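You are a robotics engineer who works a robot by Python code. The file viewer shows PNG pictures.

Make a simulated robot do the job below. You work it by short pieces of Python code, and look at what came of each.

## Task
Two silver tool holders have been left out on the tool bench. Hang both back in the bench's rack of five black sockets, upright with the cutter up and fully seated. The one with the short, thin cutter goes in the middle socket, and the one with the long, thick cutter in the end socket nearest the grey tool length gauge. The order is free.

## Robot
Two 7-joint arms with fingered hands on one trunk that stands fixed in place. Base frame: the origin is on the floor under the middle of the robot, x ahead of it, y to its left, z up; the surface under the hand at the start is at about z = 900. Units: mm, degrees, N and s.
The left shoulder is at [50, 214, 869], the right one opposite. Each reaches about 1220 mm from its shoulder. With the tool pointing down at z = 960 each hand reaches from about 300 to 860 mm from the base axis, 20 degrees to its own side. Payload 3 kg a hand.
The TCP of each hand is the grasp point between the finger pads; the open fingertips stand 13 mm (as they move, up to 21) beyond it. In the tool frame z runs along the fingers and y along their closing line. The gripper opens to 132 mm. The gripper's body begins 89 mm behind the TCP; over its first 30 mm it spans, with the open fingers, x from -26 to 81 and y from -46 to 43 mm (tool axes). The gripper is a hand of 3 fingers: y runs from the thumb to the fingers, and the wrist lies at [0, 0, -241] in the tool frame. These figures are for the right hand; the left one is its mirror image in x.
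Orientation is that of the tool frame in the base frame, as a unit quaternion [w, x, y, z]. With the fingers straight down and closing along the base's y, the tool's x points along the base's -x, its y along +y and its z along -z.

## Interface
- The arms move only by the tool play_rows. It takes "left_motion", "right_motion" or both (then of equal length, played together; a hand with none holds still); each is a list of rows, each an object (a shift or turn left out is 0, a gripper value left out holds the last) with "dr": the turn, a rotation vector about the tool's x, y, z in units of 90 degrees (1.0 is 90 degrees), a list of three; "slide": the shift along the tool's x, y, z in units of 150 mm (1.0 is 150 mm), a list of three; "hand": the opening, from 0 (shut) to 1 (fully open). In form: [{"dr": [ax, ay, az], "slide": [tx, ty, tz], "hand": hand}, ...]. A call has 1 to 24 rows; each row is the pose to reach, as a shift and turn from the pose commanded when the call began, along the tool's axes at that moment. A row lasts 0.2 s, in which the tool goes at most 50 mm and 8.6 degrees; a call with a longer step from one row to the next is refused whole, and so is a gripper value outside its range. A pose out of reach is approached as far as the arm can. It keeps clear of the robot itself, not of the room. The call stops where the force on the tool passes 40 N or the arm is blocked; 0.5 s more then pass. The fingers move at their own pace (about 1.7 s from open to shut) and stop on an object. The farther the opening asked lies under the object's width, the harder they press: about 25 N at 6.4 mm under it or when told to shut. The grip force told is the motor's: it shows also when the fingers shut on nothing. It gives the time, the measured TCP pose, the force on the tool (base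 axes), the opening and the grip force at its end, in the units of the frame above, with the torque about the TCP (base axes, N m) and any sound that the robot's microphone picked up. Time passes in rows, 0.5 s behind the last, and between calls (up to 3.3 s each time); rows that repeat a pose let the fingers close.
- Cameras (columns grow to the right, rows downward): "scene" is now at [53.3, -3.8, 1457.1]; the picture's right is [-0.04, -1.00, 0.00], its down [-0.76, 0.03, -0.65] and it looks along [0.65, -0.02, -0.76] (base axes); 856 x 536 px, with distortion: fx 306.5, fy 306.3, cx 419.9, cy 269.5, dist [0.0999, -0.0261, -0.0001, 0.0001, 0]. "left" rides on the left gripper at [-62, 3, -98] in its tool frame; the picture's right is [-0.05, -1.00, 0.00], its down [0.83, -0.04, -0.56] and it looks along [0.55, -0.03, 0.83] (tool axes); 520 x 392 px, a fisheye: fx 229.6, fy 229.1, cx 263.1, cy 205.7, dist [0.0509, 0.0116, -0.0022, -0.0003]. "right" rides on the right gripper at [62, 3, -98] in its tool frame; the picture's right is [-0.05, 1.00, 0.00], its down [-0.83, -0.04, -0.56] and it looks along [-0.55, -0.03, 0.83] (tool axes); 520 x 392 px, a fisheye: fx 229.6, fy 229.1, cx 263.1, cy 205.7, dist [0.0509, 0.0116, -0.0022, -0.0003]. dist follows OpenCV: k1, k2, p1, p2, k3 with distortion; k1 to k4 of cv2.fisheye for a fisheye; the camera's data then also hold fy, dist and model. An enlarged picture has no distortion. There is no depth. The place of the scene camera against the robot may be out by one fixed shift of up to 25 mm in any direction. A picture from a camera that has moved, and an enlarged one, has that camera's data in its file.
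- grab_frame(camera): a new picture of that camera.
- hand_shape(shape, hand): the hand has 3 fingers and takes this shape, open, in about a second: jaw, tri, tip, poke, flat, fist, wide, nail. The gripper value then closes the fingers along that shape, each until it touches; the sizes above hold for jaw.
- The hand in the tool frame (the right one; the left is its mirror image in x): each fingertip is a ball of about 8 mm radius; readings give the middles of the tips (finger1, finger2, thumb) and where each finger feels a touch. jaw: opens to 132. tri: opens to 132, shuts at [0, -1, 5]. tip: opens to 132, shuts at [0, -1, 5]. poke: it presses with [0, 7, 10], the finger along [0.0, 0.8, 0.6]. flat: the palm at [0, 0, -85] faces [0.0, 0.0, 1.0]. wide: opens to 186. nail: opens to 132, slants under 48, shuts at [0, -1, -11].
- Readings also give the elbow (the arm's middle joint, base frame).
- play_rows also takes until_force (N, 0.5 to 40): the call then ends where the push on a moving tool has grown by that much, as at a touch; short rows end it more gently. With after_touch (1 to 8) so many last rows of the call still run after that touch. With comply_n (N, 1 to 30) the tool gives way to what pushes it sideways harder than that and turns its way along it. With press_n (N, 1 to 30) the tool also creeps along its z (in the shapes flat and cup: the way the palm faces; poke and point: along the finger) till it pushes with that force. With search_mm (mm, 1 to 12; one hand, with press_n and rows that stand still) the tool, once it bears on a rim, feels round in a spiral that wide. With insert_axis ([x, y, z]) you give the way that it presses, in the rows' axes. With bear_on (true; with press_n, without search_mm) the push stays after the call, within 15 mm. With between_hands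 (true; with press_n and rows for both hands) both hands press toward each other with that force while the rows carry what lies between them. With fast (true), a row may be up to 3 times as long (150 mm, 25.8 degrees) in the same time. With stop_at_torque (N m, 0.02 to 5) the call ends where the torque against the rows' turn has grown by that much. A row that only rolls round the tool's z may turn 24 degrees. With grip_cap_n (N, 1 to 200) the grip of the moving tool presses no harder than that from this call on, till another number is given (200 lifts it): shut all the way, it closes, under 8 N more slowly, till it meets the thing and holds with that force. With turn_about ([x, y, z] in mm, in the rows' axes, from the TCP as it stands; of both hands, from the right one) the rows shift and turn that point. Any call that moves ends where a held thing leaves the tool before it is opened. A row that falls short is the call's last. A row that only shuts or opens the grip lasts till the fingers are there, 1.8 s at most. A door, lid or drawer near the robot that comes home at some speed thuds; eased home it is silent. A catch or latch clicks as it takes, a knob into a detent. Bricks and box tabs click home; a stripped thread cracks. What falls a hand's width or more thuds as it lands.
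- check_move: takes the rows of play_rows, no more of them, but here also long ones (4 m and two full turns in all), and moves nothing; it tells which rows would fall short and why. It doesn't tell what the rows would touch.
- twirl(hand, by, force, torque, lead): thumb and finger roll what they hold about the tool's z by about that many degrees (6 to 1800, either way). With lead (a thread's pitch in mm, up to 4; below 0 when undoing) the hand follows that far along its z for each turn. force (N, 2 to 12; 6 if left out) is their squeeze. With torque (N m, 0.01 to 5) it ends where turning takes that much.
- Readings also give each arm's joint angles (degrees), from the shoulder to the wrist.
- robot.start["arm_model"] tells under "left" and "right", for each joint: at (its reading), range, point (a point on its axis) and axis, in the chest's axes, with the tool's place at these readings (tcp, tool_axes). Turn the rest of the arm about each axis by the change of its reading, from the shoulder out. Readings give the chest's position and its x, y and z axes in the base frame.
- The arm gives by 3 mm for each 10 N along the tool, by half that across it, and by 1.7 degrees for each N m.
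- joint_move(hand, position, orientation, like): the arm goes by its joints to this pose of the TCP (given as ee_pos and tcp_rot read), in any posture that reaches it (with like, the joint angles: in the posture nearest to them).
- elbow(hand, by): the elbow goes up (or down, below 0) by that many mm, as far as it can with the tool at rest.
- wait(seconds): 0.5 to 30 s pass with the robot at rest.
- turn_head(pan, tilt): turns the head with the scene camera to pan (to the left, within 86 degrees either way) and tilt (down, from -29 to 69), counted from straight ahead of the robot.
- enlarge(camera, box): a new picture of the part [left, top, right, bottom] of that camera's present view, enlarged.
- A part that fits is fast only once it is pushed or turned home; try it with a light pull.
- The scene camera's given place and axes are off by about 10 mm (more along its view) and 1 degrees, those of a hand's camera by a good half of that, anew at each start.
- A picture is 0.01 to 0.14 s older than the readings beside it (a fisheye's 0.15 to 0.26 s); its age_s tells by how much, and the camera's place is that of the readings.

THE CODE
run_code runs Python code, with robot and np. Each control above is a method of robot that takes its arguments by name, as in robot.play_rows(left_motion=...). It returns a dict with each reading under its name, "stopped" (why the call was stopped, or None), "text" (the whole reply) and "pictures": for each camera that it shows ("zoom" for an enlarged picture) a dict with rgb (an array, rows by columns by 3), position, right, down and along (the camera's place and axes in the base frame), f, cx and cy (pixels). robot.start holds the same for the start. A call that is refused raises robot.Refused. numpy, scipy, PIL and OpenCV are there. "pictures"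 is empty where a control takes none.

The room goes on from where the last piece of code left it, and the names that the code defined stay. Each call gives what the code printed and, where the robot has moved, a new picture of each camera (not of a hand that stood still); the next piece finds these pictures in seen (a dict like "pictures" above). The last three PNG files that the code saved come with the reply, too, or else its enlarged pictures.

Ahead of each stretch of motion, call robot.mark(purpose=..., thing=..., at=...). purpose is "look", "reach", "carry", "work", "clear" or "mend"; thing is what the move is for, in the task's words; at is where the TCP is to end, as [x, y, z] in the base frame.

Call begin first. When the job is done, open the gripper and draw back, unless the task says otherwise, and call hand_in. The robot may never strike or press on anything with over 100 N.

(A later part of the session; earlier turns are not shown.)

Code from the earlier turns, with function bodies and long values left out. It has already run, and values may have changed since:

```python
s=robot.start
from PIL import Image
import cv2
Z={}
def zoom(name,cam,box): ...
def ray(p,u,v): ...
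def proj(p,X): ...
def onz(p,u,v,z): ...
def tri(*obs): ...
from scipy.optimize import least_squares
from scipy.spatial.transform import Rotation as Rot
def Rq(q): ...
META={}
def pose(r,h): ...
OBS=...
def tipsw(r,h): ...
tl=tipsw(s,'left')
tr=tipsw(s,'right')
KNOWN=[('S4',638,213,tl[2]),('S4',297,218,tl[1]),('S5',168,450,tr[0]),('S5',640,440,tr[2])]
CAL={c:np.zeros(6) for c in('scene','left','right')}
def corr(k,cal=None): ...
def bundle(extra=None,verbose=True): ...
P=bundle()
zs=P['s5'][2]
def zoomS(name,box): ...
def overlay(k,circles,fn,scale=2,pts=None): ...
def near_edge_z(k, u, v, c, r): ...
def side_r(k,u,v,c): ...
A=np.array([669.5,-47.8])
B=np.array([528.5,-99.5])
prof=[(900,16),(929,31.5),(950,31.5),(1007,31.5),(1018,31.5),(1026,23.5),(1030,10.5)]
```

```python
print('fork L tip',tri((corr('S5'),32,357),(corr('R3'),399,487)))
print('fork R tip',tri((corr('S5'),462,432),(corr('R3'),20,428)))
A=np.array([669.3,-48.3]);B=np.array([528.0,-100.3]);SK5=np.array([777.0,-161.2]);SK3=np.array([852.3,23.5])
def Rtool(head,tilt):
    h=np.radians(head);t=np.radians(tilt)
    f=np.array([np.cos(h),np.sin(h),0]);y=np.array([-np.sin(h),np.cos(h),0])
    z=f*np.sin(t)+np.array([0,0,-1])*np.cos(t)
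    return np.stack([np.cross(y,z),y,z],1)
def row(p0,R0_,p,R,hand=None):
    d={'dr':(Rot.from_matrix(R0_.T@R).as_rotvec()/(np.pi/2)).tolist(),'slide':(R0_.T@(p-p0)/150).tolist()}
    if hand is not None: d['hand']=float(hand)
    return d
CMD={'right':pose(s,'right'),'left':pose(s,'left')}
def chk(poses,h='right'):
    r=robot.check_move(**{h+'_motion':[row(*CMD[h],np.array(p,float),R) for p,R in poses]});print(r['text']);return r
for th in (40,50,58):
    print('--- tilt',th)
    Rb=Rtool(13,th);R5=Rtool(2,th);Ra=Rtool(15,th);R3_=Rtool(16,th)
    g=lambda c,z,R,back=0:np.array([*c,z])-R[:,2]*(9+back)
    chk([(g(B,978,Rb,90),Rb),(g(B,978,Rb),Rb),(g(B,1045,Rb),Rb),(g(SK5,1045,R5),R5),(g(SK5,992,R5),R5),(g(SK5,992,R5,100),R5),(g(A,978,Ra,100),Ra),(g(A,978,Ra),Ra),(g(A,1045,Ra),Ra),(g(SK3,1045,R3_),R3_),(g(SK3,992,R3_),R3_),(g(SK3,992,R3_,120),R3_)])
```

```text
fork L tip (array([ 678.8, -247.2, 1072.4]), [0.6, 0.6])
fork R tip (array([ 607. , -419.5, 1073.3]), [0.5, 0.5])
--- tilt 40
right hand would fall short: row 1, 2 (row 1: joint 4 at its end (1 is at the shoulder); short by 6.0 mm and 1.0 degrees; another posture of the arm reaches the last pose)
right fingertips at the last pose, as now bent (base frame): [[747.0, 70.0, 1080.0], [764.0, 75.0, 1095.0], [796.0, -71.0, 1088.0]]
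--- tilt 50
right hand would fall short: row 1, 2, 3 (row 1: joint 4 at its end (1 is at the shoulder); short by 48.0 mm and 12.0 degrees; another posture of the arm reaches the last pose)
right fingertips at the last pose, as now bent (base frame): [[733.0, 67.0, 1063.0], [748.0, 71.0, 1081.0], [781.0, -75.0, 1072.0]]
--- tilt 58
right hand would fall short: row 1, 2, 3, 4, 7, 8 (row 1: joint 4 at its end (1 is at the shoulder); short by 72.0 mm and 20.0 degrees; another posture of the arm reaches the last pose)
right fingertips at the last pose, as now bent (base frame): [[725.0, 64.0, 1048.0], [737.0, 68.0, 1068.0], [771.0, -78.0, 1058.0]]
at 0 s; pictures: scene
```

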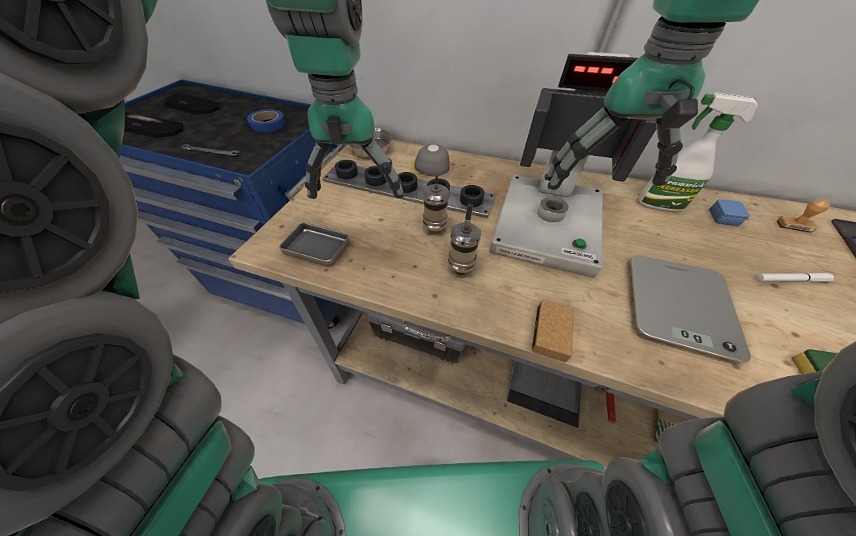

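```python
g=lambda c,z,R,back=0,up=0:np.array([*c,z+up])-R[:,2]*(3+back)
def chk(poses,h='right'):
    r=robot.check_move(**{h+'_motion':[row(*CMD[h],np.array(p,float),R) for p,R in poses]});print(r['text'].split('\n')[0]);return r
for th in (45,50,55):
    Ra=Rtool(-30,th);Rc=Rtool(-15,th)
    print('left',th);chk([(g(A,972,Ra,100),Ra),(g(A,972,Ra),Ra),(g(A,1040,Ra),Ra),(g(SK3,1040,Rc),Rc),(g(SK3,986,Rc),Rc),(g(SK3,986,Rc,120),Rc)],'left')
for th in (40,45,50):
  for hd in (-20,-30,-40):
    Rb=Rtool(hd,th);R5=Rtool(-20,th)
    print('right',th,hd);chk([(g(B,972,Rb,70,40),Rb),(g(B,972,Rb,40),Rb),(g(B,972,Rb),Rb),(g(B,1040,Rb),Rb),(g(SK5,1040,R5),R5),(g(SK5,986,R5),R5),(g(SK5,986,R5,120),R5)])
```

```text
left 45
every row is in reach
left 50
every row is in reach
left 55
every row is in reach
right 40 -20
every row is in reach
right 40 -30
every row is in reach
right 40 -40
every row is in reach
right 45 -20
every row is in reach
right 45 -30
every row is in reach
right 45 -40
every row is in reach
right 50 -20
right hand would fall short: row 2, 3 (row 2: joint 4 at its end (1 is at the shoulder); short by 12.0 mm and 0.0 degrees; another posture of the arm reaches the last pose)
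right 50 -30
every row is in reach
right 50 -40
every row is in reach
at 0 s; pictures: scene
```

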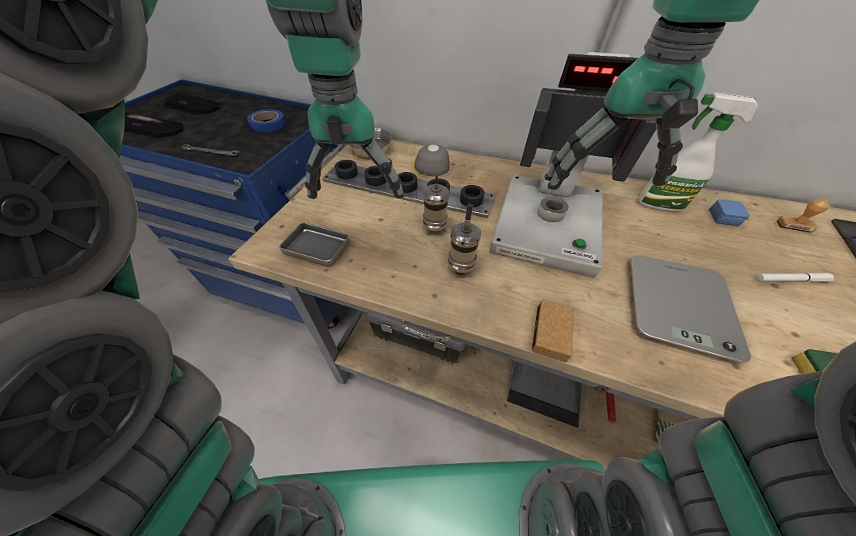

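```python
from scipy.interpolate import CubicSpline, PchipInterpolator
HAND={'left':1.0,'right':1.0}
def plan(h,wps,vmax=36,amax=7.0,ease=True,nmin=2):
    """wps: list of (pos,R,hand); smooth path from the commanded pose"""
    p0,R0_=CMD[h]
    Ps=np.array([p0]+[np.array(w[0],float) for w in wps])
    Vs=np.array([np.zeros(3)]+[Rot.from_matrix(R0_.T@w[1]).as_rotvec() for w in wps])
    Hs=[HAND[h]]
    for w in wps: Hs.append(Hs[-1] if w[2] is None else w[2])
    d=np.maximum(np.maximum(np.linalg.norm(np.diff(Ps,axis=0),axis=1)/vmax,np.degrees(np.linalg.norm(np.diff(Vs,axis=0),axis=1))/amax),1e-3)
    t=np.r_[0,np.cumsum(d)]
    f=PchipInterpolator(t,np.c_[Ps,Vs,Hs])
    tt=np.linspace(0,t[-1],400);Q=f(tt)
    ds=np.maximum(np.maximum(np.linalg.norm(np.diff(Q[:,:3],axis=0),axis=1)/vmax,np.degrees(np.linalg.norm(np.diff(Q[:,3:6],axis=0),axis=1))/amax),1e-9)
    S=np.r_[0,np.cumsum(ds)]
    n=max(nmin,int(np.ceil(S[-1]))+(2 if ease else 0))
    w=np.ones(n)
    if ease and n>=4: w[0]=.4;w[-1]=.3;w[1]=.8;w[-2]=.65
    u=np.cumsum(w)/w.sum()*S[-1]
    Q=f(np.interp(u,S,tt))
    return [(q[:3],R0_@Rot.from_rotvec(q[3:6]).as_matrix(),float(np.clip(q[6],0,1))) for q in Q]
def show(r,h):
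    p,R=pose(r,h);pc,Rc=CMD[h]
    print('t',r['time'],'stopped',r['stopped'],'| pos',p,'err',(p-pc).round(1),'rot err',np.degrees(Rot.from_matrix(R@Rc.T).as_rotvec()).round(2))
    print(' F',r[h+'_ft_force'],'T',r[h+'_torque'],'w',r[h+'_width'],'grip',r[h+'_grasp_force'],'tips',r[h+'_fingertips'])
    print(' other:',{k:v for k,v in r.items() if k not in s and k!='pictures'},'joints',r[h+'_joint angles'],'elbow',r[h+'_elbow'])
def play(h,path,**kw):
    global last
    rows=[row(*CMD[h],p,R,hd) for p,R,hd in path]
    r=robot.play_rows(**{h+'_motion':rows},**kw);last=r
    CMD[h]=(np.array(path[-1][0],float),path[-1][1])
    if path[-1][2] is not None: HAND[h]=path[-1][2]
    show(r,h);return r
Ra=Rtool(-30,55)
pre=g(A,974,Ra,95)
robot.mark(purpose='reach',thing='tool holder with the short, thin cutter',at=g(A,974,Ra).round(0).tolist())
path=plan('left',[(pre,Ra,0.76)]);print(len(path))
r=play('left',path)
print(r['text'])
```

```text
11
t 2.6 stopped None | pos [ 599.9   -7.8 1030.7] err [0.1 0.4 0.5] rot err [ 0.19 -0.14  0.2 ]
 F [0.5, 0.1, 0.6] T [0.0, -0.01, 0.0] w 96.7 grip 0.1 tips [[-12.7, 57.2, 5.1], [11.8, 57.0, 4.6], [-0.7, -58.5, 4.3]]
 other: {"left joints allow a turn about the tool's z of": [350.0, -190.0]} joints [-16.5, 1.0, 7.6, 35.2, -8.1, -5.7, 77.1] elbow [263.9, 198.5, 1382.9]
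time: 2.6
left_ee_pos: [599.9, -7.8, 1030.7]
left_tcp_rot: [0.447, 0.229, 0.857, -0.117]
left_ft_force: [0.5, 0.1, 0.6]
left_torque: [0.0, -0.01, 0.0]
left_width: 96.7
left_grasp_force: 0.1
left_shape: jaw
left_fingertips: [[-12.7, 57.2, 5.1], [11.8, 57.0, 4.6], [-0.7, -58.5, 4.3]]
left_joint angles: [-16.5, 1.0, 7.6, 35.2, -8.1, -5.7, 77.1]
left_elbow: [263.9, 198.5, 1382.9]
right_ee_pos: [454.7, -278.8, 1184.5]
right_tcp_rot: [0.0, 0.053, 0.999, -0.001]
right_ft_force: [-0.1, -0.4, 0.5]
right_torque: [0.02, 0.0, 0.0]
right_width: 131.9
right_grasp_force: 0.0
right_shape: jaw
right_fingertips: [[11.1, 73.7, 4.9], [-11.9, 74.5, 4.0], [-0.1, -75.2, 4.0]]
right_joint angles: [11.1, 0.9, -1.2, 19.4, 2.5, 33.2, -94.5]
right_elbow: [211.0, -233.9, 1497.7]
left joints allow a turn about the tool's z of: [350.0, -190.0]
chest position: [-0.7, -0.5, 954.2]
chest axes: [[1.0, 0.0, 0.0], [0.0, 1.0, 0.0], [0.0, 0.0, 1.0]]
head pan, tilt: [-2.1, 49.6]
at 3 s; pictures: scene, left
```

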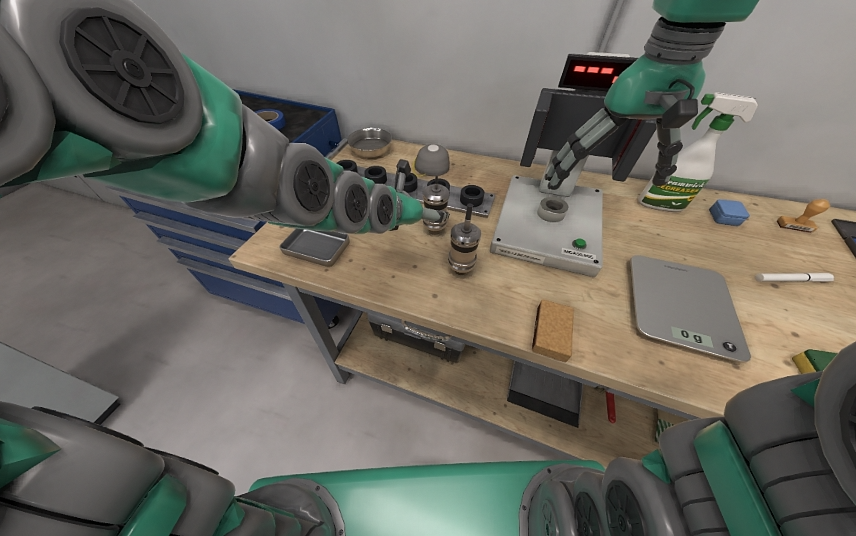

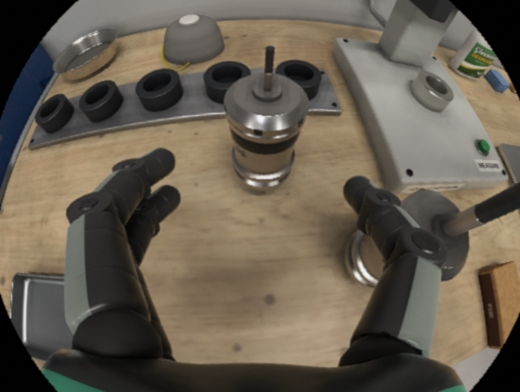

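```python
def zoomH(name,h,box):
    r=robot.enlarge(camera=h,box=box);Z[name]=r['pictures']['zoom'];META[name]=(h,pose(last,h));return Z[name]
zoomH('L3','left',[190,35,350,200])
zoomH('L4','left',[110,40,210,130])
zoomH('L5','left',[325,25,505,200])
for k in ('L3','L4','L5'):
    print(k,{n:proj(corr(k),P[n])[0].round(1).tolist() for n in ('thin_tip','rs1','rs2','G1','G2','G3','gsock','btn')})
profl=[(900,17),(926,31.5),(951,31.5),(1005.5,31.5),(1019.5,31.5),(1025,23.5),(1030,10.5)]
overlay('L3',[(*A,z,r) for z,r in profl]+[(*SK5,940,32.5),(*SK5,940,21.3)],'o1.png')
overlay('L4',[(*SK3,940,32.5),(*SK3,940,21.3),(*SK3,912,32.5)],'o2.png')
Image.fromarray(Z['L5']['rgb']).resize((1040,1040),Image.BICUBIC).save('o3.png')
```

```text
L3 {'thin_tip': [249.6, 75.6], 'rs1': [427.2, 257.8], 'rs2': [399.9, 158.3], 'G1': [648.2, 437.3], 'G2': [1109.5, 408.1], 'G3': [484.9, 27.8], 'gsock': [806.5, 135.1], 'btn': [1010.3, 318.5]}
L4 {'thin_tip': [723.6, 163.5], 'rs1': [960.6, 406.8], 'rs2': [924.3, 273.8], 'G1': [1255.8, 646.4], 'G2': [1871.7, 607.5], 'G3': [1037.7, 99.7], 'gsock': [1467.1, 242.9], 'btn': [1739.2, 487.7]}
L5 {'thin_tip': [-0.8, 330.6], 'rs1': [74.9, 408.3], 'rs2': [63.2, 365.8], 'G1': [169.1, 484.8], 'G2': [365.8, 472.3], 'G3': [99.5, 310.2], 'gsock': [236.6, 355.9], 'btn': [323.5, 434.1]}
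at 3 s; pictures: o1.png, o2.png, o3.png
```

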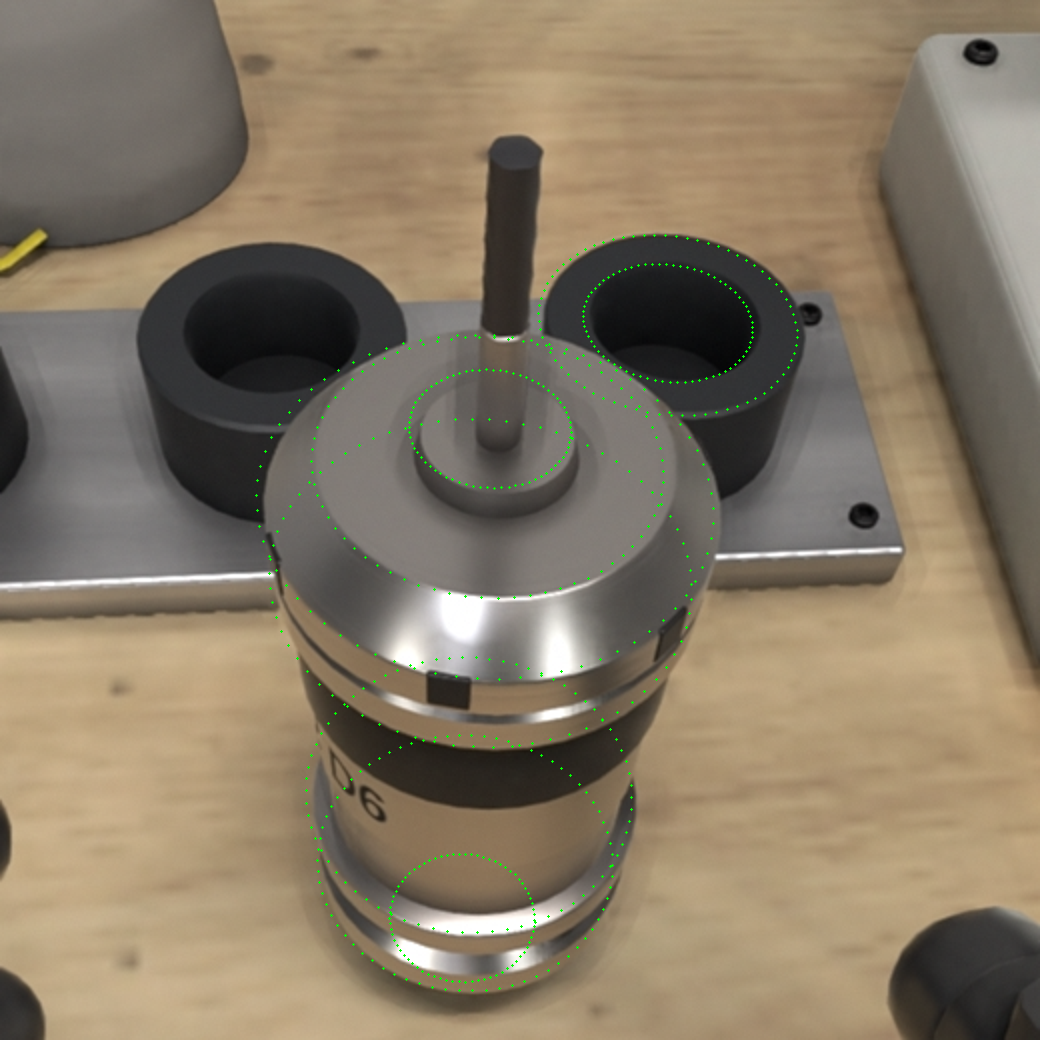

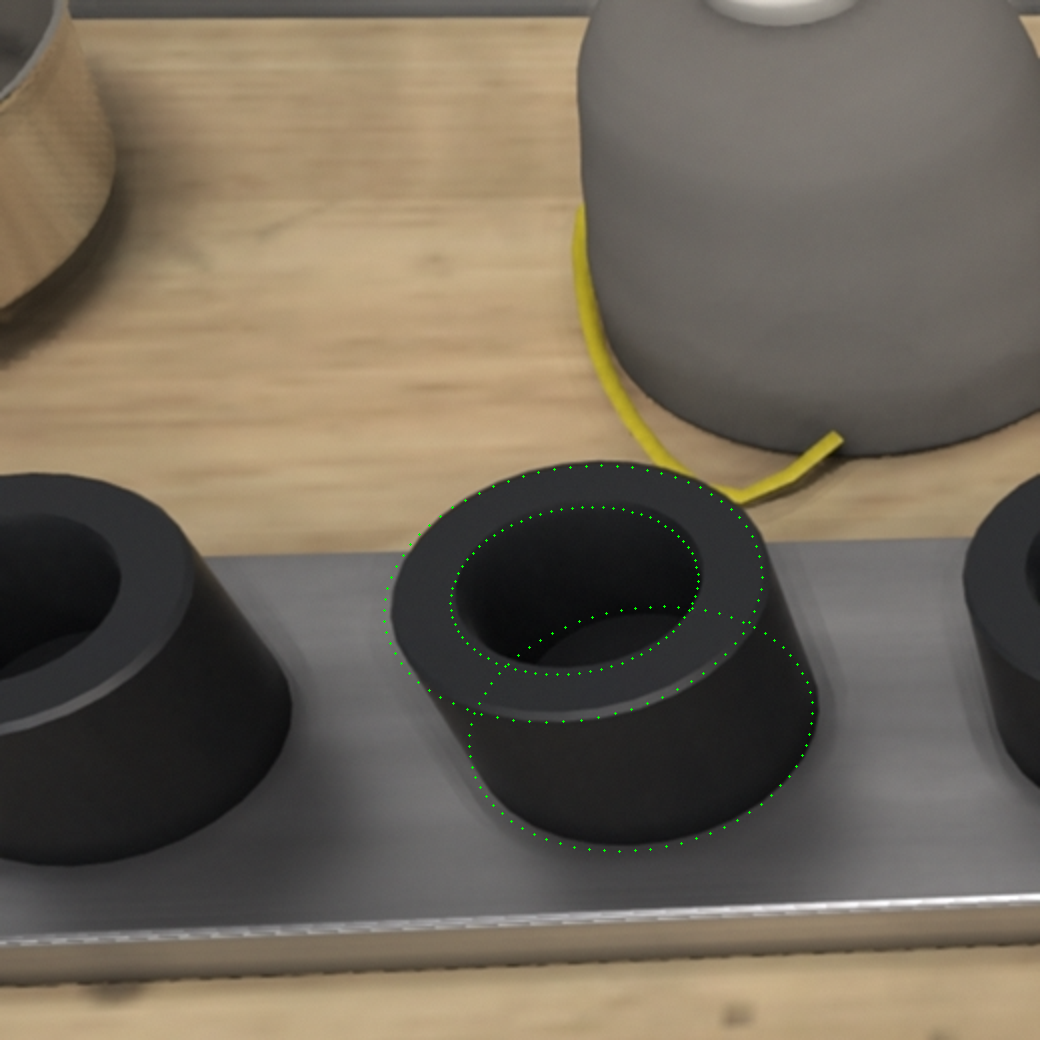

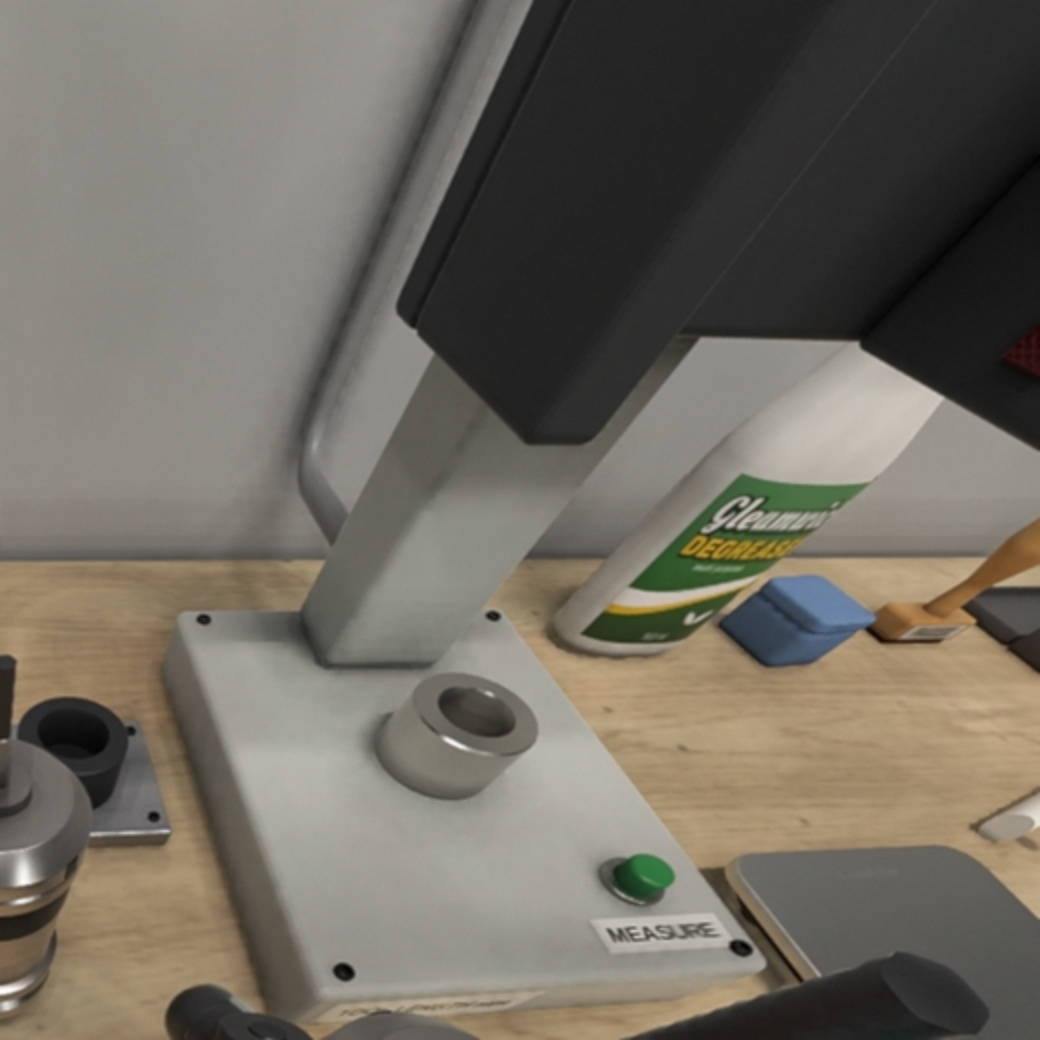

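```python
h2=lambda u,v:((u+.5)/2-.5,(v+.5)/2-.5)
OBS['thin_tip'].append(('L3',*h2(515,152)))
OBS['thin_tip'][0]=('S7',431.5,45.5)
OBS['thick_tip'][0]=('S6',459.5,33.5)
OBS['rs1'].append(('L3',*h2(864,514)))
OBS['rs2'].append(('L3',*h2(809,313)))
OBS['G3'].append(('L3',*h2(981,50)))
OBS['G1'].append(('L5',*h2(344,971)))
OBS['G2'].append(('L5',*h2(741,946)))
OBS['G4'].append(('L5',*h2(493,615)))
OBS['thin_col']=[('S7',428.5,141),('L3',*h2(498,432)),('L1',291,135)]
P=bundle()
def fitcirc(obs,c0,z,r0):
    def res(x):
        return [np.linalg.norm(onz(corr(k),u,v,z)[:2]-x[:2])-x[2] for k,u,v in obs]
    so=least_squares(res,[*c0,r0]);return so.x.round(1),np.round(so.fun,1)
print('s3 L4',fitcirc([('L4',*h2(u,v)) for u,v in [(455,600),(585,505),(702,575),(565,668)]],SK3,940,21))
print('s3 S7',fitcirc([('S7',*h2(u,v)) for u,v in [(286,115),(395,62),(503,122),(390,186)]],SK3,940,21))
print('s5 L3',fitcirc([('L3',*h2(u,v)) for u,v in [(590,315),(665,262),(759,328),(680,381)]],SK5,940,21))
print('s5 S8',fitcirc([('S8',u,v) for u,v in [(621,276),(740,282),(679,243),(682,315)]],SK5,940,21))
print('fork',tri((corr('S5'),32,357),(corr('R3'),399,487),(corr('L5'),*h2(560,441))))
zoomH('R5','right',[380,150,520,290])
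zoomS('S9',[380,150,480,250])
```

```text
scene [ 2.79 18.49  4.64  0.48  0.23 -0.48]
left [ 2.35  0.57 -6.33 -0.35  0.09 -0.03]
right [-1.9  -0.67  1.37  0.27 -0.01  0.38]
G1 [ 579.8 -193.   940.1] [0.3, 0.1, 0.1, 0.2]
G2 [ 498.8 -387.7  940.3] [0.3, 0.5, 0.2, 0.2]
G3 [ 831.4 -298.2  940.2] [0.3, 0.1, 0.3]
G4 [ 751.  -492.4  940.2] [0.2, 0.4, 0.3]
btn [ 551.  -370.8  950.5] [0.4, 0.2]
gsock [ 664.5 -342.5  968.5] [0.1, 0.1]
rs1 [ 720.6 -192.1  912.1] [0.2, 0.1, 0.4, 0.3]
rs2 [ 790.5 -221.5  912.1] [0.4, 0.1, 0.3]
s5 [ 774.3 -160.6  939.4] [0.2, 0.1]
K4 [567.5 166.7 900.5] [0.4, 0.2, 0.1]
K5 [538.8 221.  900.5] [0.2, 0.2, 0.2]
K6 [698.  359.5 900.5] [0.4, 0.3, 0.3]
K7 [537.8 132.  900.6] [0.3, 0.2]
valve [978.6 -64.2 959.9] [0.1, 0.1]
thin_tip [ 668.2  -47.6 1061.2] [0.8, 0.3, 0.2]
thick_tip [ 527.1  -99.3 1089. ] [0.1, 0.0]
thin_col [ 667.2  -47.2 1029.1] [0.4, 0.1, 0.0]
s3 L4 (array([850.2,  24.2,  20.9]), array([ 0.3, -0.3,  0.3, -0.3]))
s3 S7 (array([850.1,  24.2,  20.8]), array([ 0.1, -0.1,  0.1, -0.1]))
s5 L3 (array([ 773.9, -159.7,   21.1]), array([-0.,  0., -0.,  0.]))
s5 S8 (array([ 774.2, -160.4,   21.5]), array([-0.2, -0.2,  0.2,  0.2]))
fork (array([ 676.6, -246.7, 1071.4]), [0.3, 0.9, 0.6])
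S9 {'position': [53.3, -3.8, 1457.1], 'right': [-0.0364, -0.9993, 0.0], 'down': [-0.761, 0.0277, -0.6482], 'along': [0.6477, -0.0236, -0.7615], 'f': 1670.2, 'cx': 373.4, 'cy': 642.2, 'age_s': 0.025, 'rgb': (537, 856, 3)}
at 3 s; pictures: 038_zoom.png, 039_zoom.png
```

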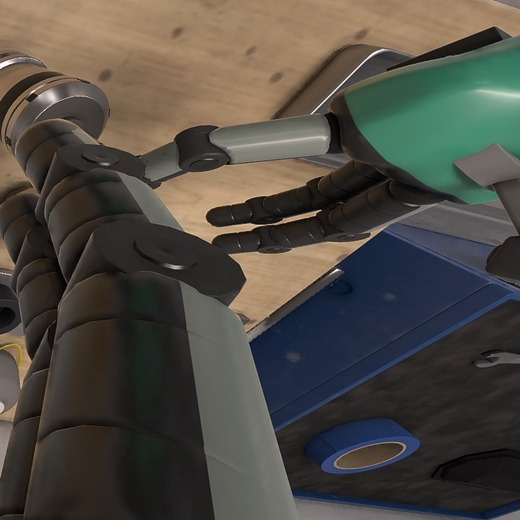

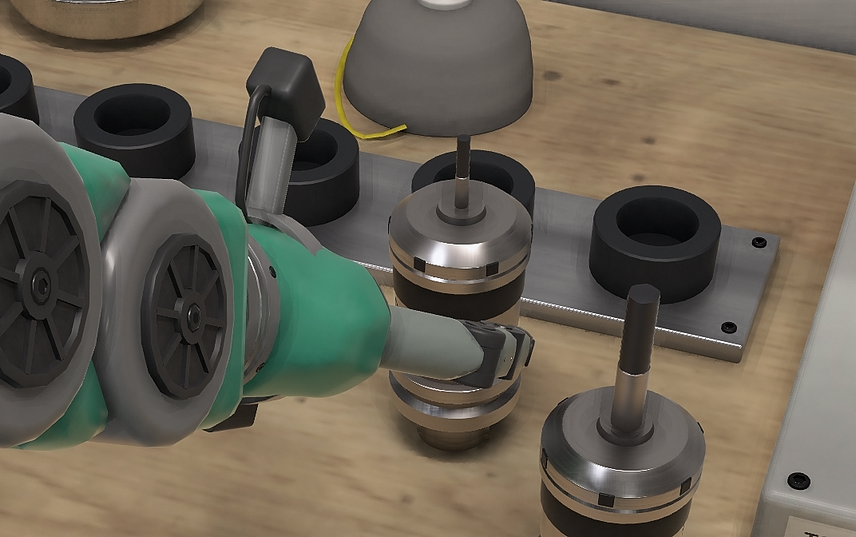

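```python
zoomH('L6','left',[110,130,200,235]);zoomH('L7','left',[325,160,405,240])
def balls(k,Xs,fn,rad=8,scale=2):
    p=corr(k);im=np.array(Image.fromarray(Z[k]['rgb']).resize((Z[k]['rgb'].shape[1]*scale,Z[k]['rgb'].shape[0]*scale),Image.BICUBIC))
    im=(255*(im/255.)**0.7).astype(np.uint8)
    t=np.linspace(0,2*np.pi,49)
    for X in Xs:
        d=X-p['position'];d/=np.linalg.norm(d);a=np.cross(d,[0,0,1.]);a/=np.linalg.norm(a);b=np.cross(d,a)
        uv=(proj(p,X+rad*(np.outer(np.cos(t),a)+np.outer(np.sin(t),b)))+.5)*scale-.5
        for q in uv: cv2.circle(im,(int(round(q[0])),int(round(q[1]))),1,(0,255,0),-1)
    Image.fromarray(im).save(fn)
tw=tipsw(last,'left')
balls('L6',tw,'o1.png');balls('L7',tw,'o2.png')
```

```text
at 3 s; pictures: o1.png, o2.png
```

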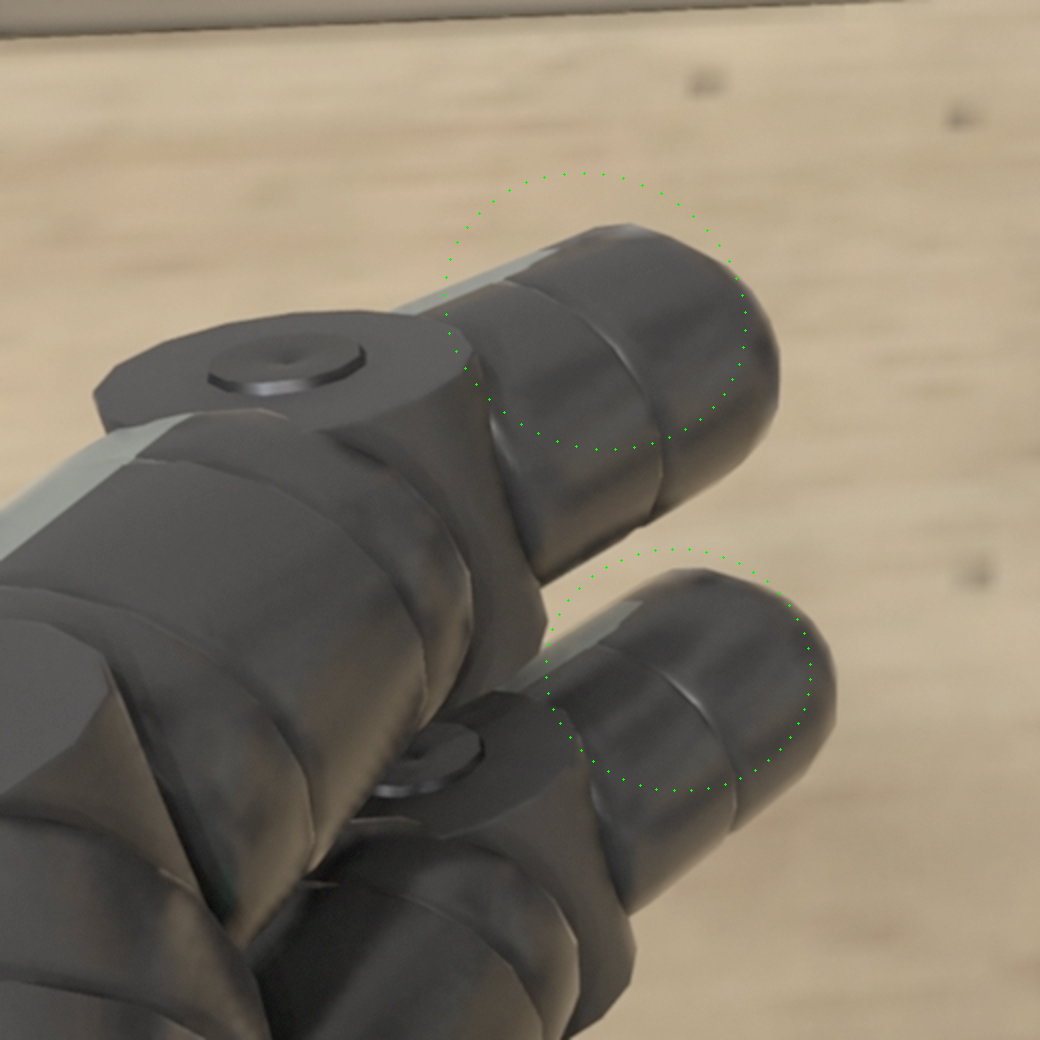

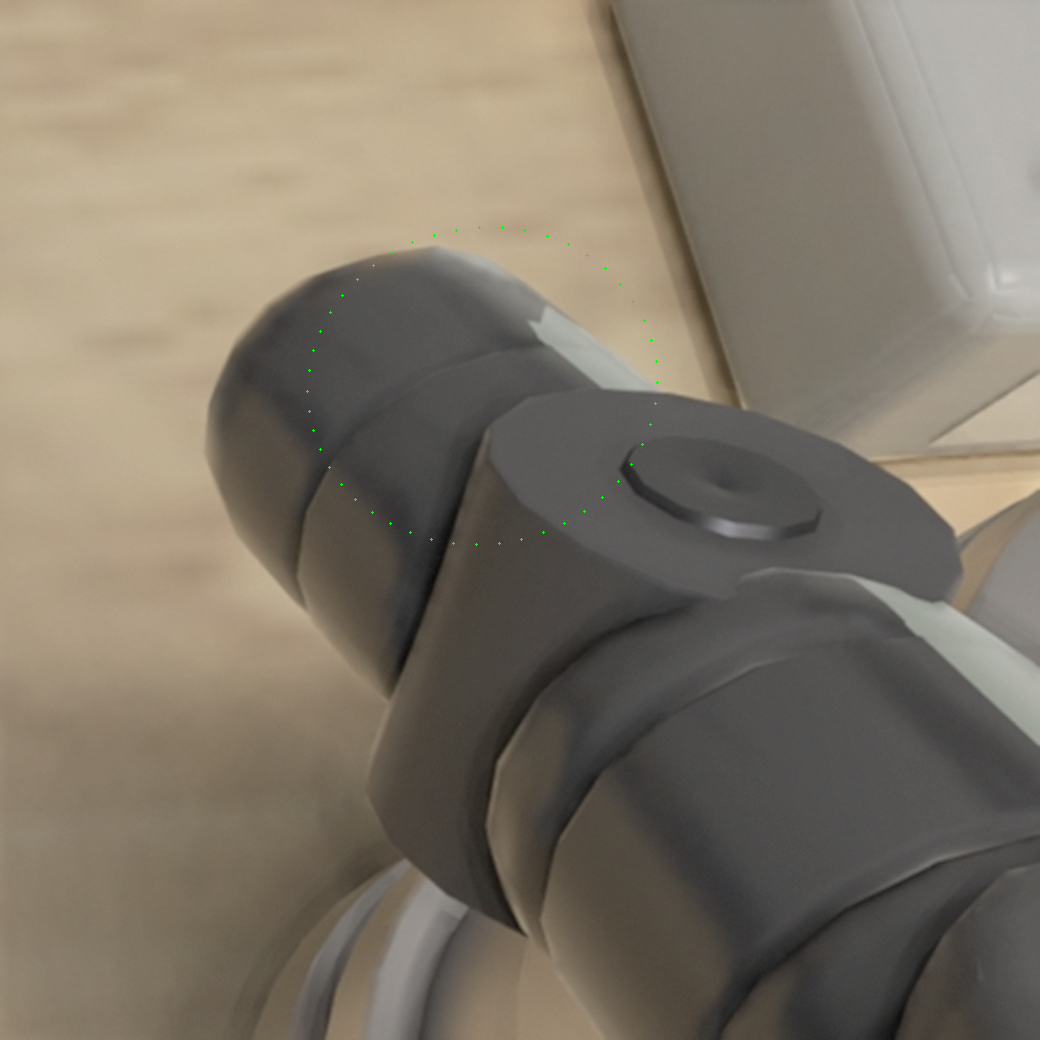

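```python
r=robot.grab_frame(camera='left');print(r['text'])
print({k:v for k,v in r['pictures']['left'].items() if k!='rgb'})
print({k:v for k,v in Z['L7'].items() if k!='rgb'})
print({k:v for k,v in last['pictures']['left'].items() if k!='rgb'} if last['pictures'] else None)
```

```text
taken
{'position': array([ 560.5,   15.9, 1136.1]), 'right': array([-0.4694, -0.8822,  0.0386]), 'down': array([-0.8294,  0.4255, -0.3621]), 'along': array([ 0.3029, -0.202 , -0.9313]), 'f': 229.6, 'cx': 263.1, 'cy': 205.7, 'fy': 229.1, 'dist': array([ 0.0509,  0.0116, -0.0022, -0.0003]), 'model': 'fisheye', 'age_s': 0.171}
{'position': array([ 560.5,   15.9, 1136.1]), 'right': array([-0.4694, -0.8822,  0.0386]), 'down': array([-0.8294,  0.4255, -0.3621]), 'along': array([ 0.3029, -0.202 , -0.9313]), 'f': 1219.9, 'cx': -336.2, 'cy': 295.1, 'age_s': 0.171}
None
at 3 s; pictures: none, as the robot has not moved
```

```python
def ballcrop(k,Xs,boxes,fn,scale=8,rad=8):
    p=corr(k);im=np.array(Image.fromarray(Z[k]['rgb']).resize((Z[k]['rgb'].shape[1]*scale,Z[k]['rgb'].shape[0]*scale),Image.BICUBIC))
    im=(255*(im/255.)**0.7).astype(np.uint8)
    t=np.linspace(0,2*np.pi,49)
    for X in Xs:
        d=X-p['position'];d/=np.linalg.norm(d);a=np.cross(d,[0,0,1.]);a/=np.linalg.norm(a);b=np.cross(d,a)
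        uv=(proj(p,X+rad*(np.outer(np.cos(t),a)+np.outer(np.sin(t),b)))+.5)*scale-.5
        for q in uv: cv2.circle(im,(int(round(q[0])),int(round(q[1]))),2,(0,255,0),-1)
    Image.fromarray(np.hstack([im[b[1]*scale:b[3]*scale,b[0]*scale:b[2]*scale] for b in boxes])).save(fn)
ballcrop('L0',tl,[(90,135,170,225),(360,150,440,240)],'o1.png')
ballcrop('R0',tr,[(90,160,170,250),(360,135,440,225)],'o2.png')
```

```text
at 3 s; pictures: o1.png, o2.png
```

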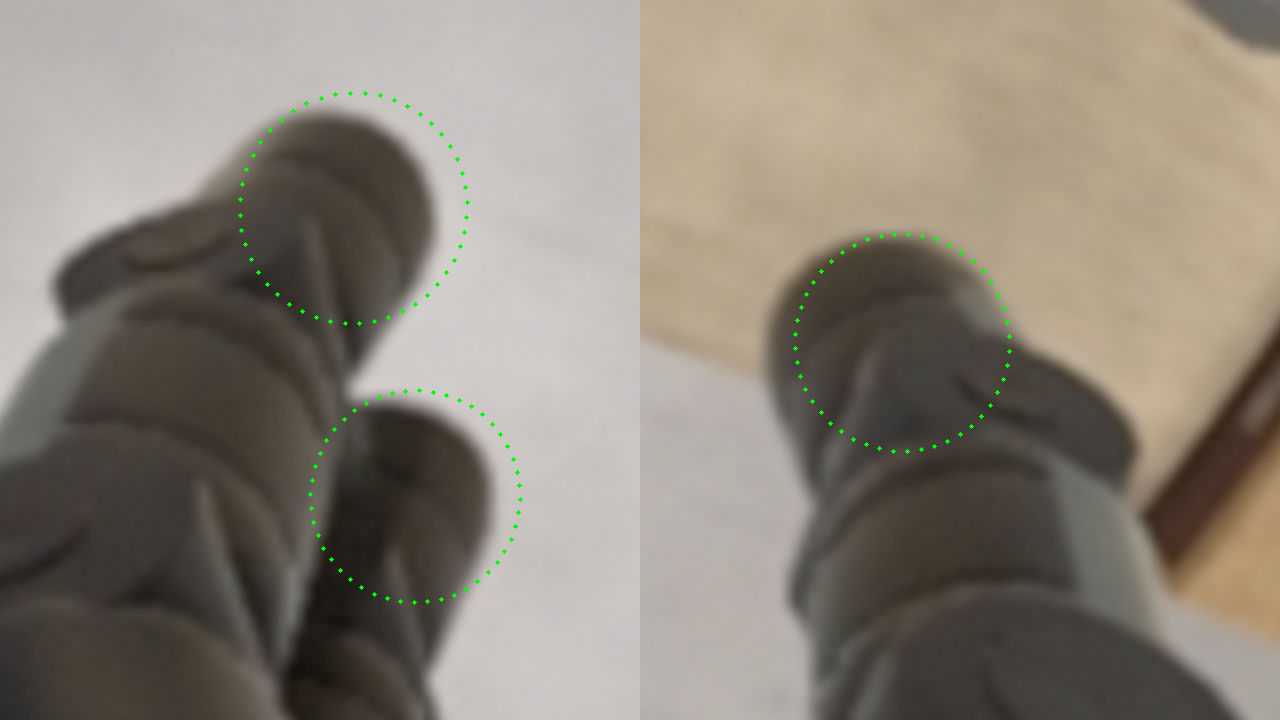

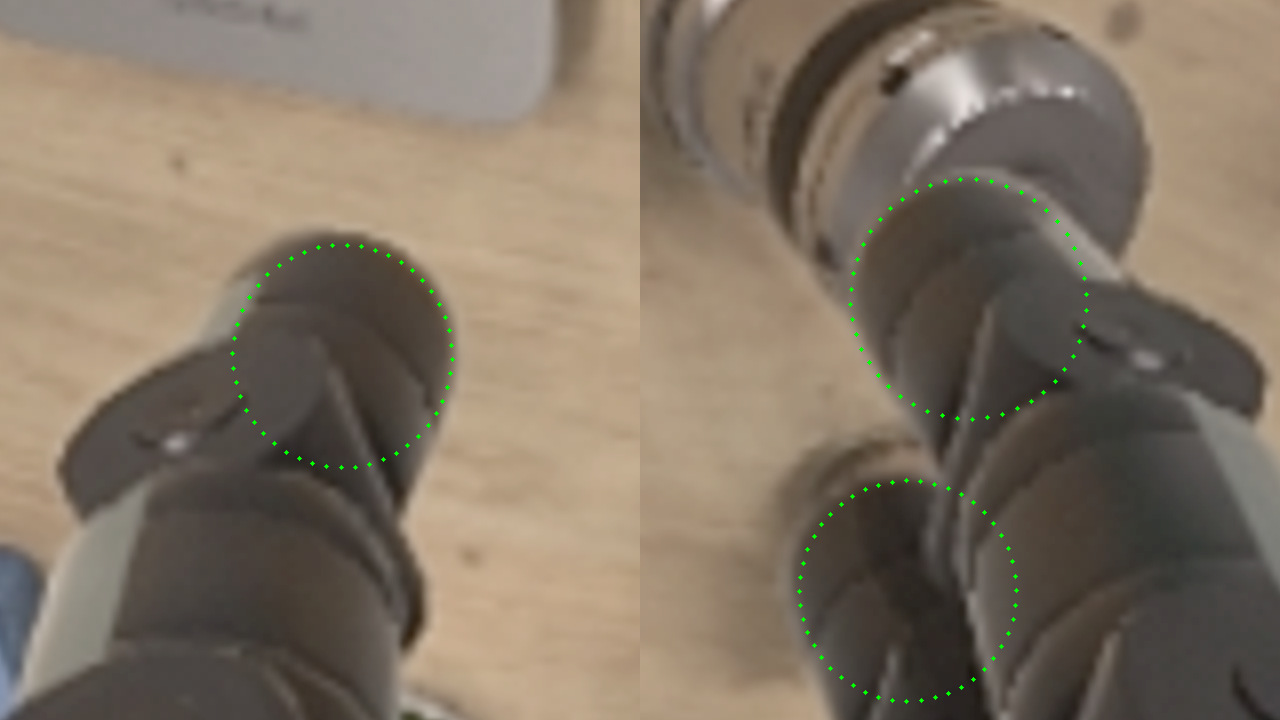

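```python
def px(box,u,v,off=0): return (box[0]+(u-off+.5)/8-.5,box[1]+(v+.5)/8-.5)
KNOWN=KNOWN[:4]+[('L0',*px((90,135),327,219),tl[0]),('L0',*px((90,135),392,503),tl[1]),('L0',*px((360,150),880,346,640),tl[2]),
 ('R0',*px((90,160),343,348),tr[2]),('R0',*px((360,135),967,296,640),tr[0]),('R0',*px((360,135),900,588,640),tr[1])]
KNOWN+=KNOWN[4:]
P=bundle()
s3a=fitcirc([('L4',*h2(u,v)) for u,v in [(455,600),(585,505),(702,575),(565,668)]],SK3,939.5,21)
s3b=fitcirc([('S7',*h2(u,v)) for u,v in [(286,115),(395,62),(503,122),(390,186)]],SK3,939.5,21)
s5a=fitcirc([('L3',*h2(u,v)) for u,v in [(590,315),(665,262),(759,328),(680,381)]],SK5,939.5,21)
s5b=fitcirc([('S8',u,v) for u,v in [(621,276),(740,282),(679,243),(682,315)]],SK5,939.5,21)
print(s3a,s3b,s5a,s5b,sep='\n')
print(tri((corr('S6'),438,187),(corr('L1'),240,450)))
```

```text
scene [ 4.51 18.55  3.72  0.42  0.26 -0.59]
left [ 2.19 -1.29 -5.72 -0.33  0.06  0.06]
right [-2.19 -0.05  0.95  0.42  0.08  0.51]
G1 [ 579.3 -193.9  940.6] [0.3, 0.4, 0.2, 0.3]
G2 [ 498.3 -388.2  940.6] [0.4, 0.5, 0.1, 0.5]
G3 [ 830.  -299.4  940.6] [0.3, 0.1, 0.2]
G4 [ 749.8 -493.3  940.6] [0.2, 0.6, 0.7]
btn [ 550.4 -371.4  951. ] [0.3, 0.2]
gsock [ 663.7 -343.1  969. ] [0.0, 0.0]
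rs1 [ 719.7 -193.4  912.7] [0.3, 0.2, 0.4, 0.3]
rs2 [ 789.4 -222.8  912.7] [0.4, 0.1, 0.3]
s5 [ 773.1 -162.   940. ] [0.2, 0.1]
K4 [567.7 164.7 900.7] [0.4, 0.3, 0.1]
K5 [539.2 218.8 900.7] [0.2, 0.1, 0.1]
K6 [698.2 356.6 900.6] [0.4, 0.3, 0.1]
K7 [538.  130.2 900.8] [0.4, 0.3]
valve [977.1 -66.3 959.9] [0.0, 0.0]
thin_tip [ 667.9  -49.6 1061. ] [1.1, 0.6, 0.5]
thick_tip [ 527.  -100.3 1089. ] [0.1, 0.1]
thin_col [ 666.9  -49.1 1028.9] [0.5, 0.2, 0.2]
(array([850.8,  22.1,  20.9]), array([ 0.3, -0.3,  0.3, -0.3]))
(array([850.2,  22.1,  20.7]), array([ 0.1, -0.1,  0.1, -0.1]))
(array([ 773.9, -162. ,   21.2]), array([-0.1,  0.1, -0.1,  0.1]))
(array([ 774.3, -162.2,   21.4]), array([-0.2, -0.2,  0.2,  0.2]))
(array([ 524.6,  -99.3, 1030. ]), [0.9, 0.9])
at 3 s; pictures: none, as the robot has not moved
```

```python
A=np.array([667.3,-49.2]);SK3=np.array([850.3,22.1]);SK5=np.array([773.8,-162.1]);B=np.array([526.0,-100.3])
GA=np.array([*A,974.])+Ra[:,1]*0.5
robot.mark(purpose='reach',thing='tool holder with the short, thin cutter',at=GA.round(0).tolist())
path=plan('left',[(GA,Ra,0.62)],vmax=28)
path+=[(GA,Ra,0.0)]
r=play('left',path);print(r['text'])
```

```text
t 6.1 stopped None | pos [668.4 -48.3 972.8] err [ 0.9  0.5 -1.2] rot err [ 0.19 -0.14  0.2 ]
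 F [1.4, 0.1, -0.9] T [0.05, 0.02, 0.0] w 50.3 grip 25.4 tips [[-11.5, 32.4, 4.9], [11.6, 33.8, 4.6], [0.0, -34.4, 3.6]]
 other: {'left_touch': [[-11.0, 27.0, 3.6], [11.0, 28.5, 6.5], [0.8, -27.9, 3.3]], "left joints allow a turn about the tool's z of": [350.0, -180.0]} joints [-20.8, 6.1, 7.1, 32.5, -7.7, -7.3, 78.2] elbow [344.1, 152.8, 1338.3]
time: 6.1
left_ee_pos: [668.4, -48.3, 972.8]
left_tcp_rot: [0.447, 0.229, 0.857, -0.117]
left_ft_force: [1.4, 0.1, -0.9]
left_torque: [0.05, 0.02, 0.0]
left_width: 50.3
left_grasp_force: 25.4
left_shape: jaw
left_fingertips: [[-11.5, 32.4, 4.9], [11.6, 33.8, 4.6], [0.0, -34.4, 3.6]]
left_touch: [[-11.0, 27.0, 3.6], [11.0, 28.5, 6.5], [0.8, -27.9, 3.3]]
left_joint angles: [-20.8, 6.1, 7.1, 32.5, -7.7, -7.3, 78.2]
left_elbow: [344.1, 152.8, 1338.3]
right_ee_pos: [454.8, -278.8, 1184.5]
right_tcp_rot: [0.0, 0.053, 0.999, -0.001]
right_ft_force: [0.6, -0.1, 0.3]
right_torque: [-0.02, 0.01, 0.0]
right_width: 131.9
right_grasp_force: 0.0
right_shape: jaw
right_fingertips: [[11.1, 73.7, 4.9], [-11.9, 74.5, 4.0], [-0.1, -75.2, 4.0]]
right_joint angles: [11.1, 0.9, -1.2, 19.4, 2.5, 33.2, -94.5]
right_elbow: [211.0, -233.9, 1497.7]
left joints allow a turn about the tool's z of: [350.0, -180.0]
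chest position: [-0.7, -0.5, 954.2]
chest axes: [[1.0, 0.0, 0.0], [0.0, 1.0, 0.0], [0.0, 0.0, 1.0]]
head pan, tilt: [-2.1, 49.6]
at 6 s; pictures: scene, left
```

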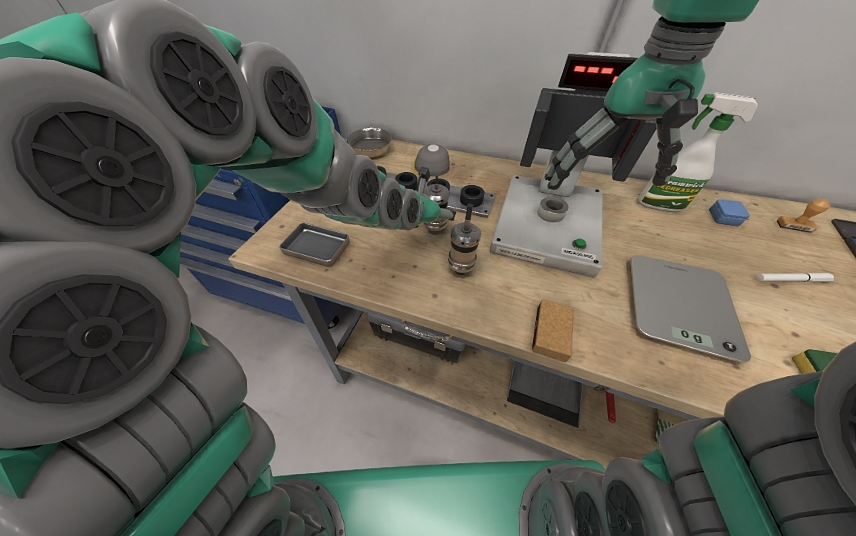

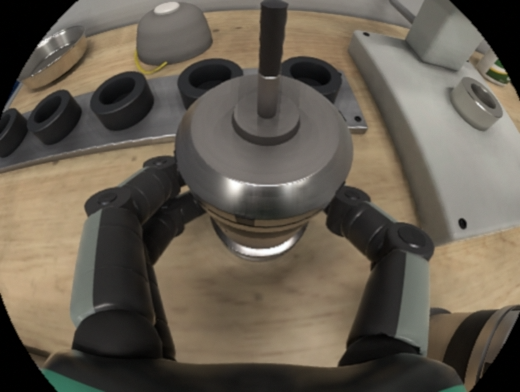

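```python
grasp1=last
zoomH('L8','left',[160,0,380,275])
zoomS('S10',[400,160,490,245])
profl=[(900.5,17),(926.5,31.5),(951.5,31.5),(1005.5,31.5),(1019.5,31.5),(1025,23.5),(1029,10.5),(1061,3)]
overlay('L8',[(*A,z,r) for z,r in profl],'o1.png')
overlay('S10',[(*A,z,r) for z,r in profl],'o2.png')
```

```text
S10 {'position': [53.3, -3.8, 1457.1], 'right': [-0.0364, -0.9993, 0.0], 'down': [-0.761, 0.0277, -0.6482], 'along': [0.6477, -0.0236, -0.7615], 'f': 1961.2, 'cx': 268.4, 'cy': 692.3, 'age_s': 0.052, 'rgb': (537, 856, 3)}
at 6 s; pictures: o1.png, o2.png
```

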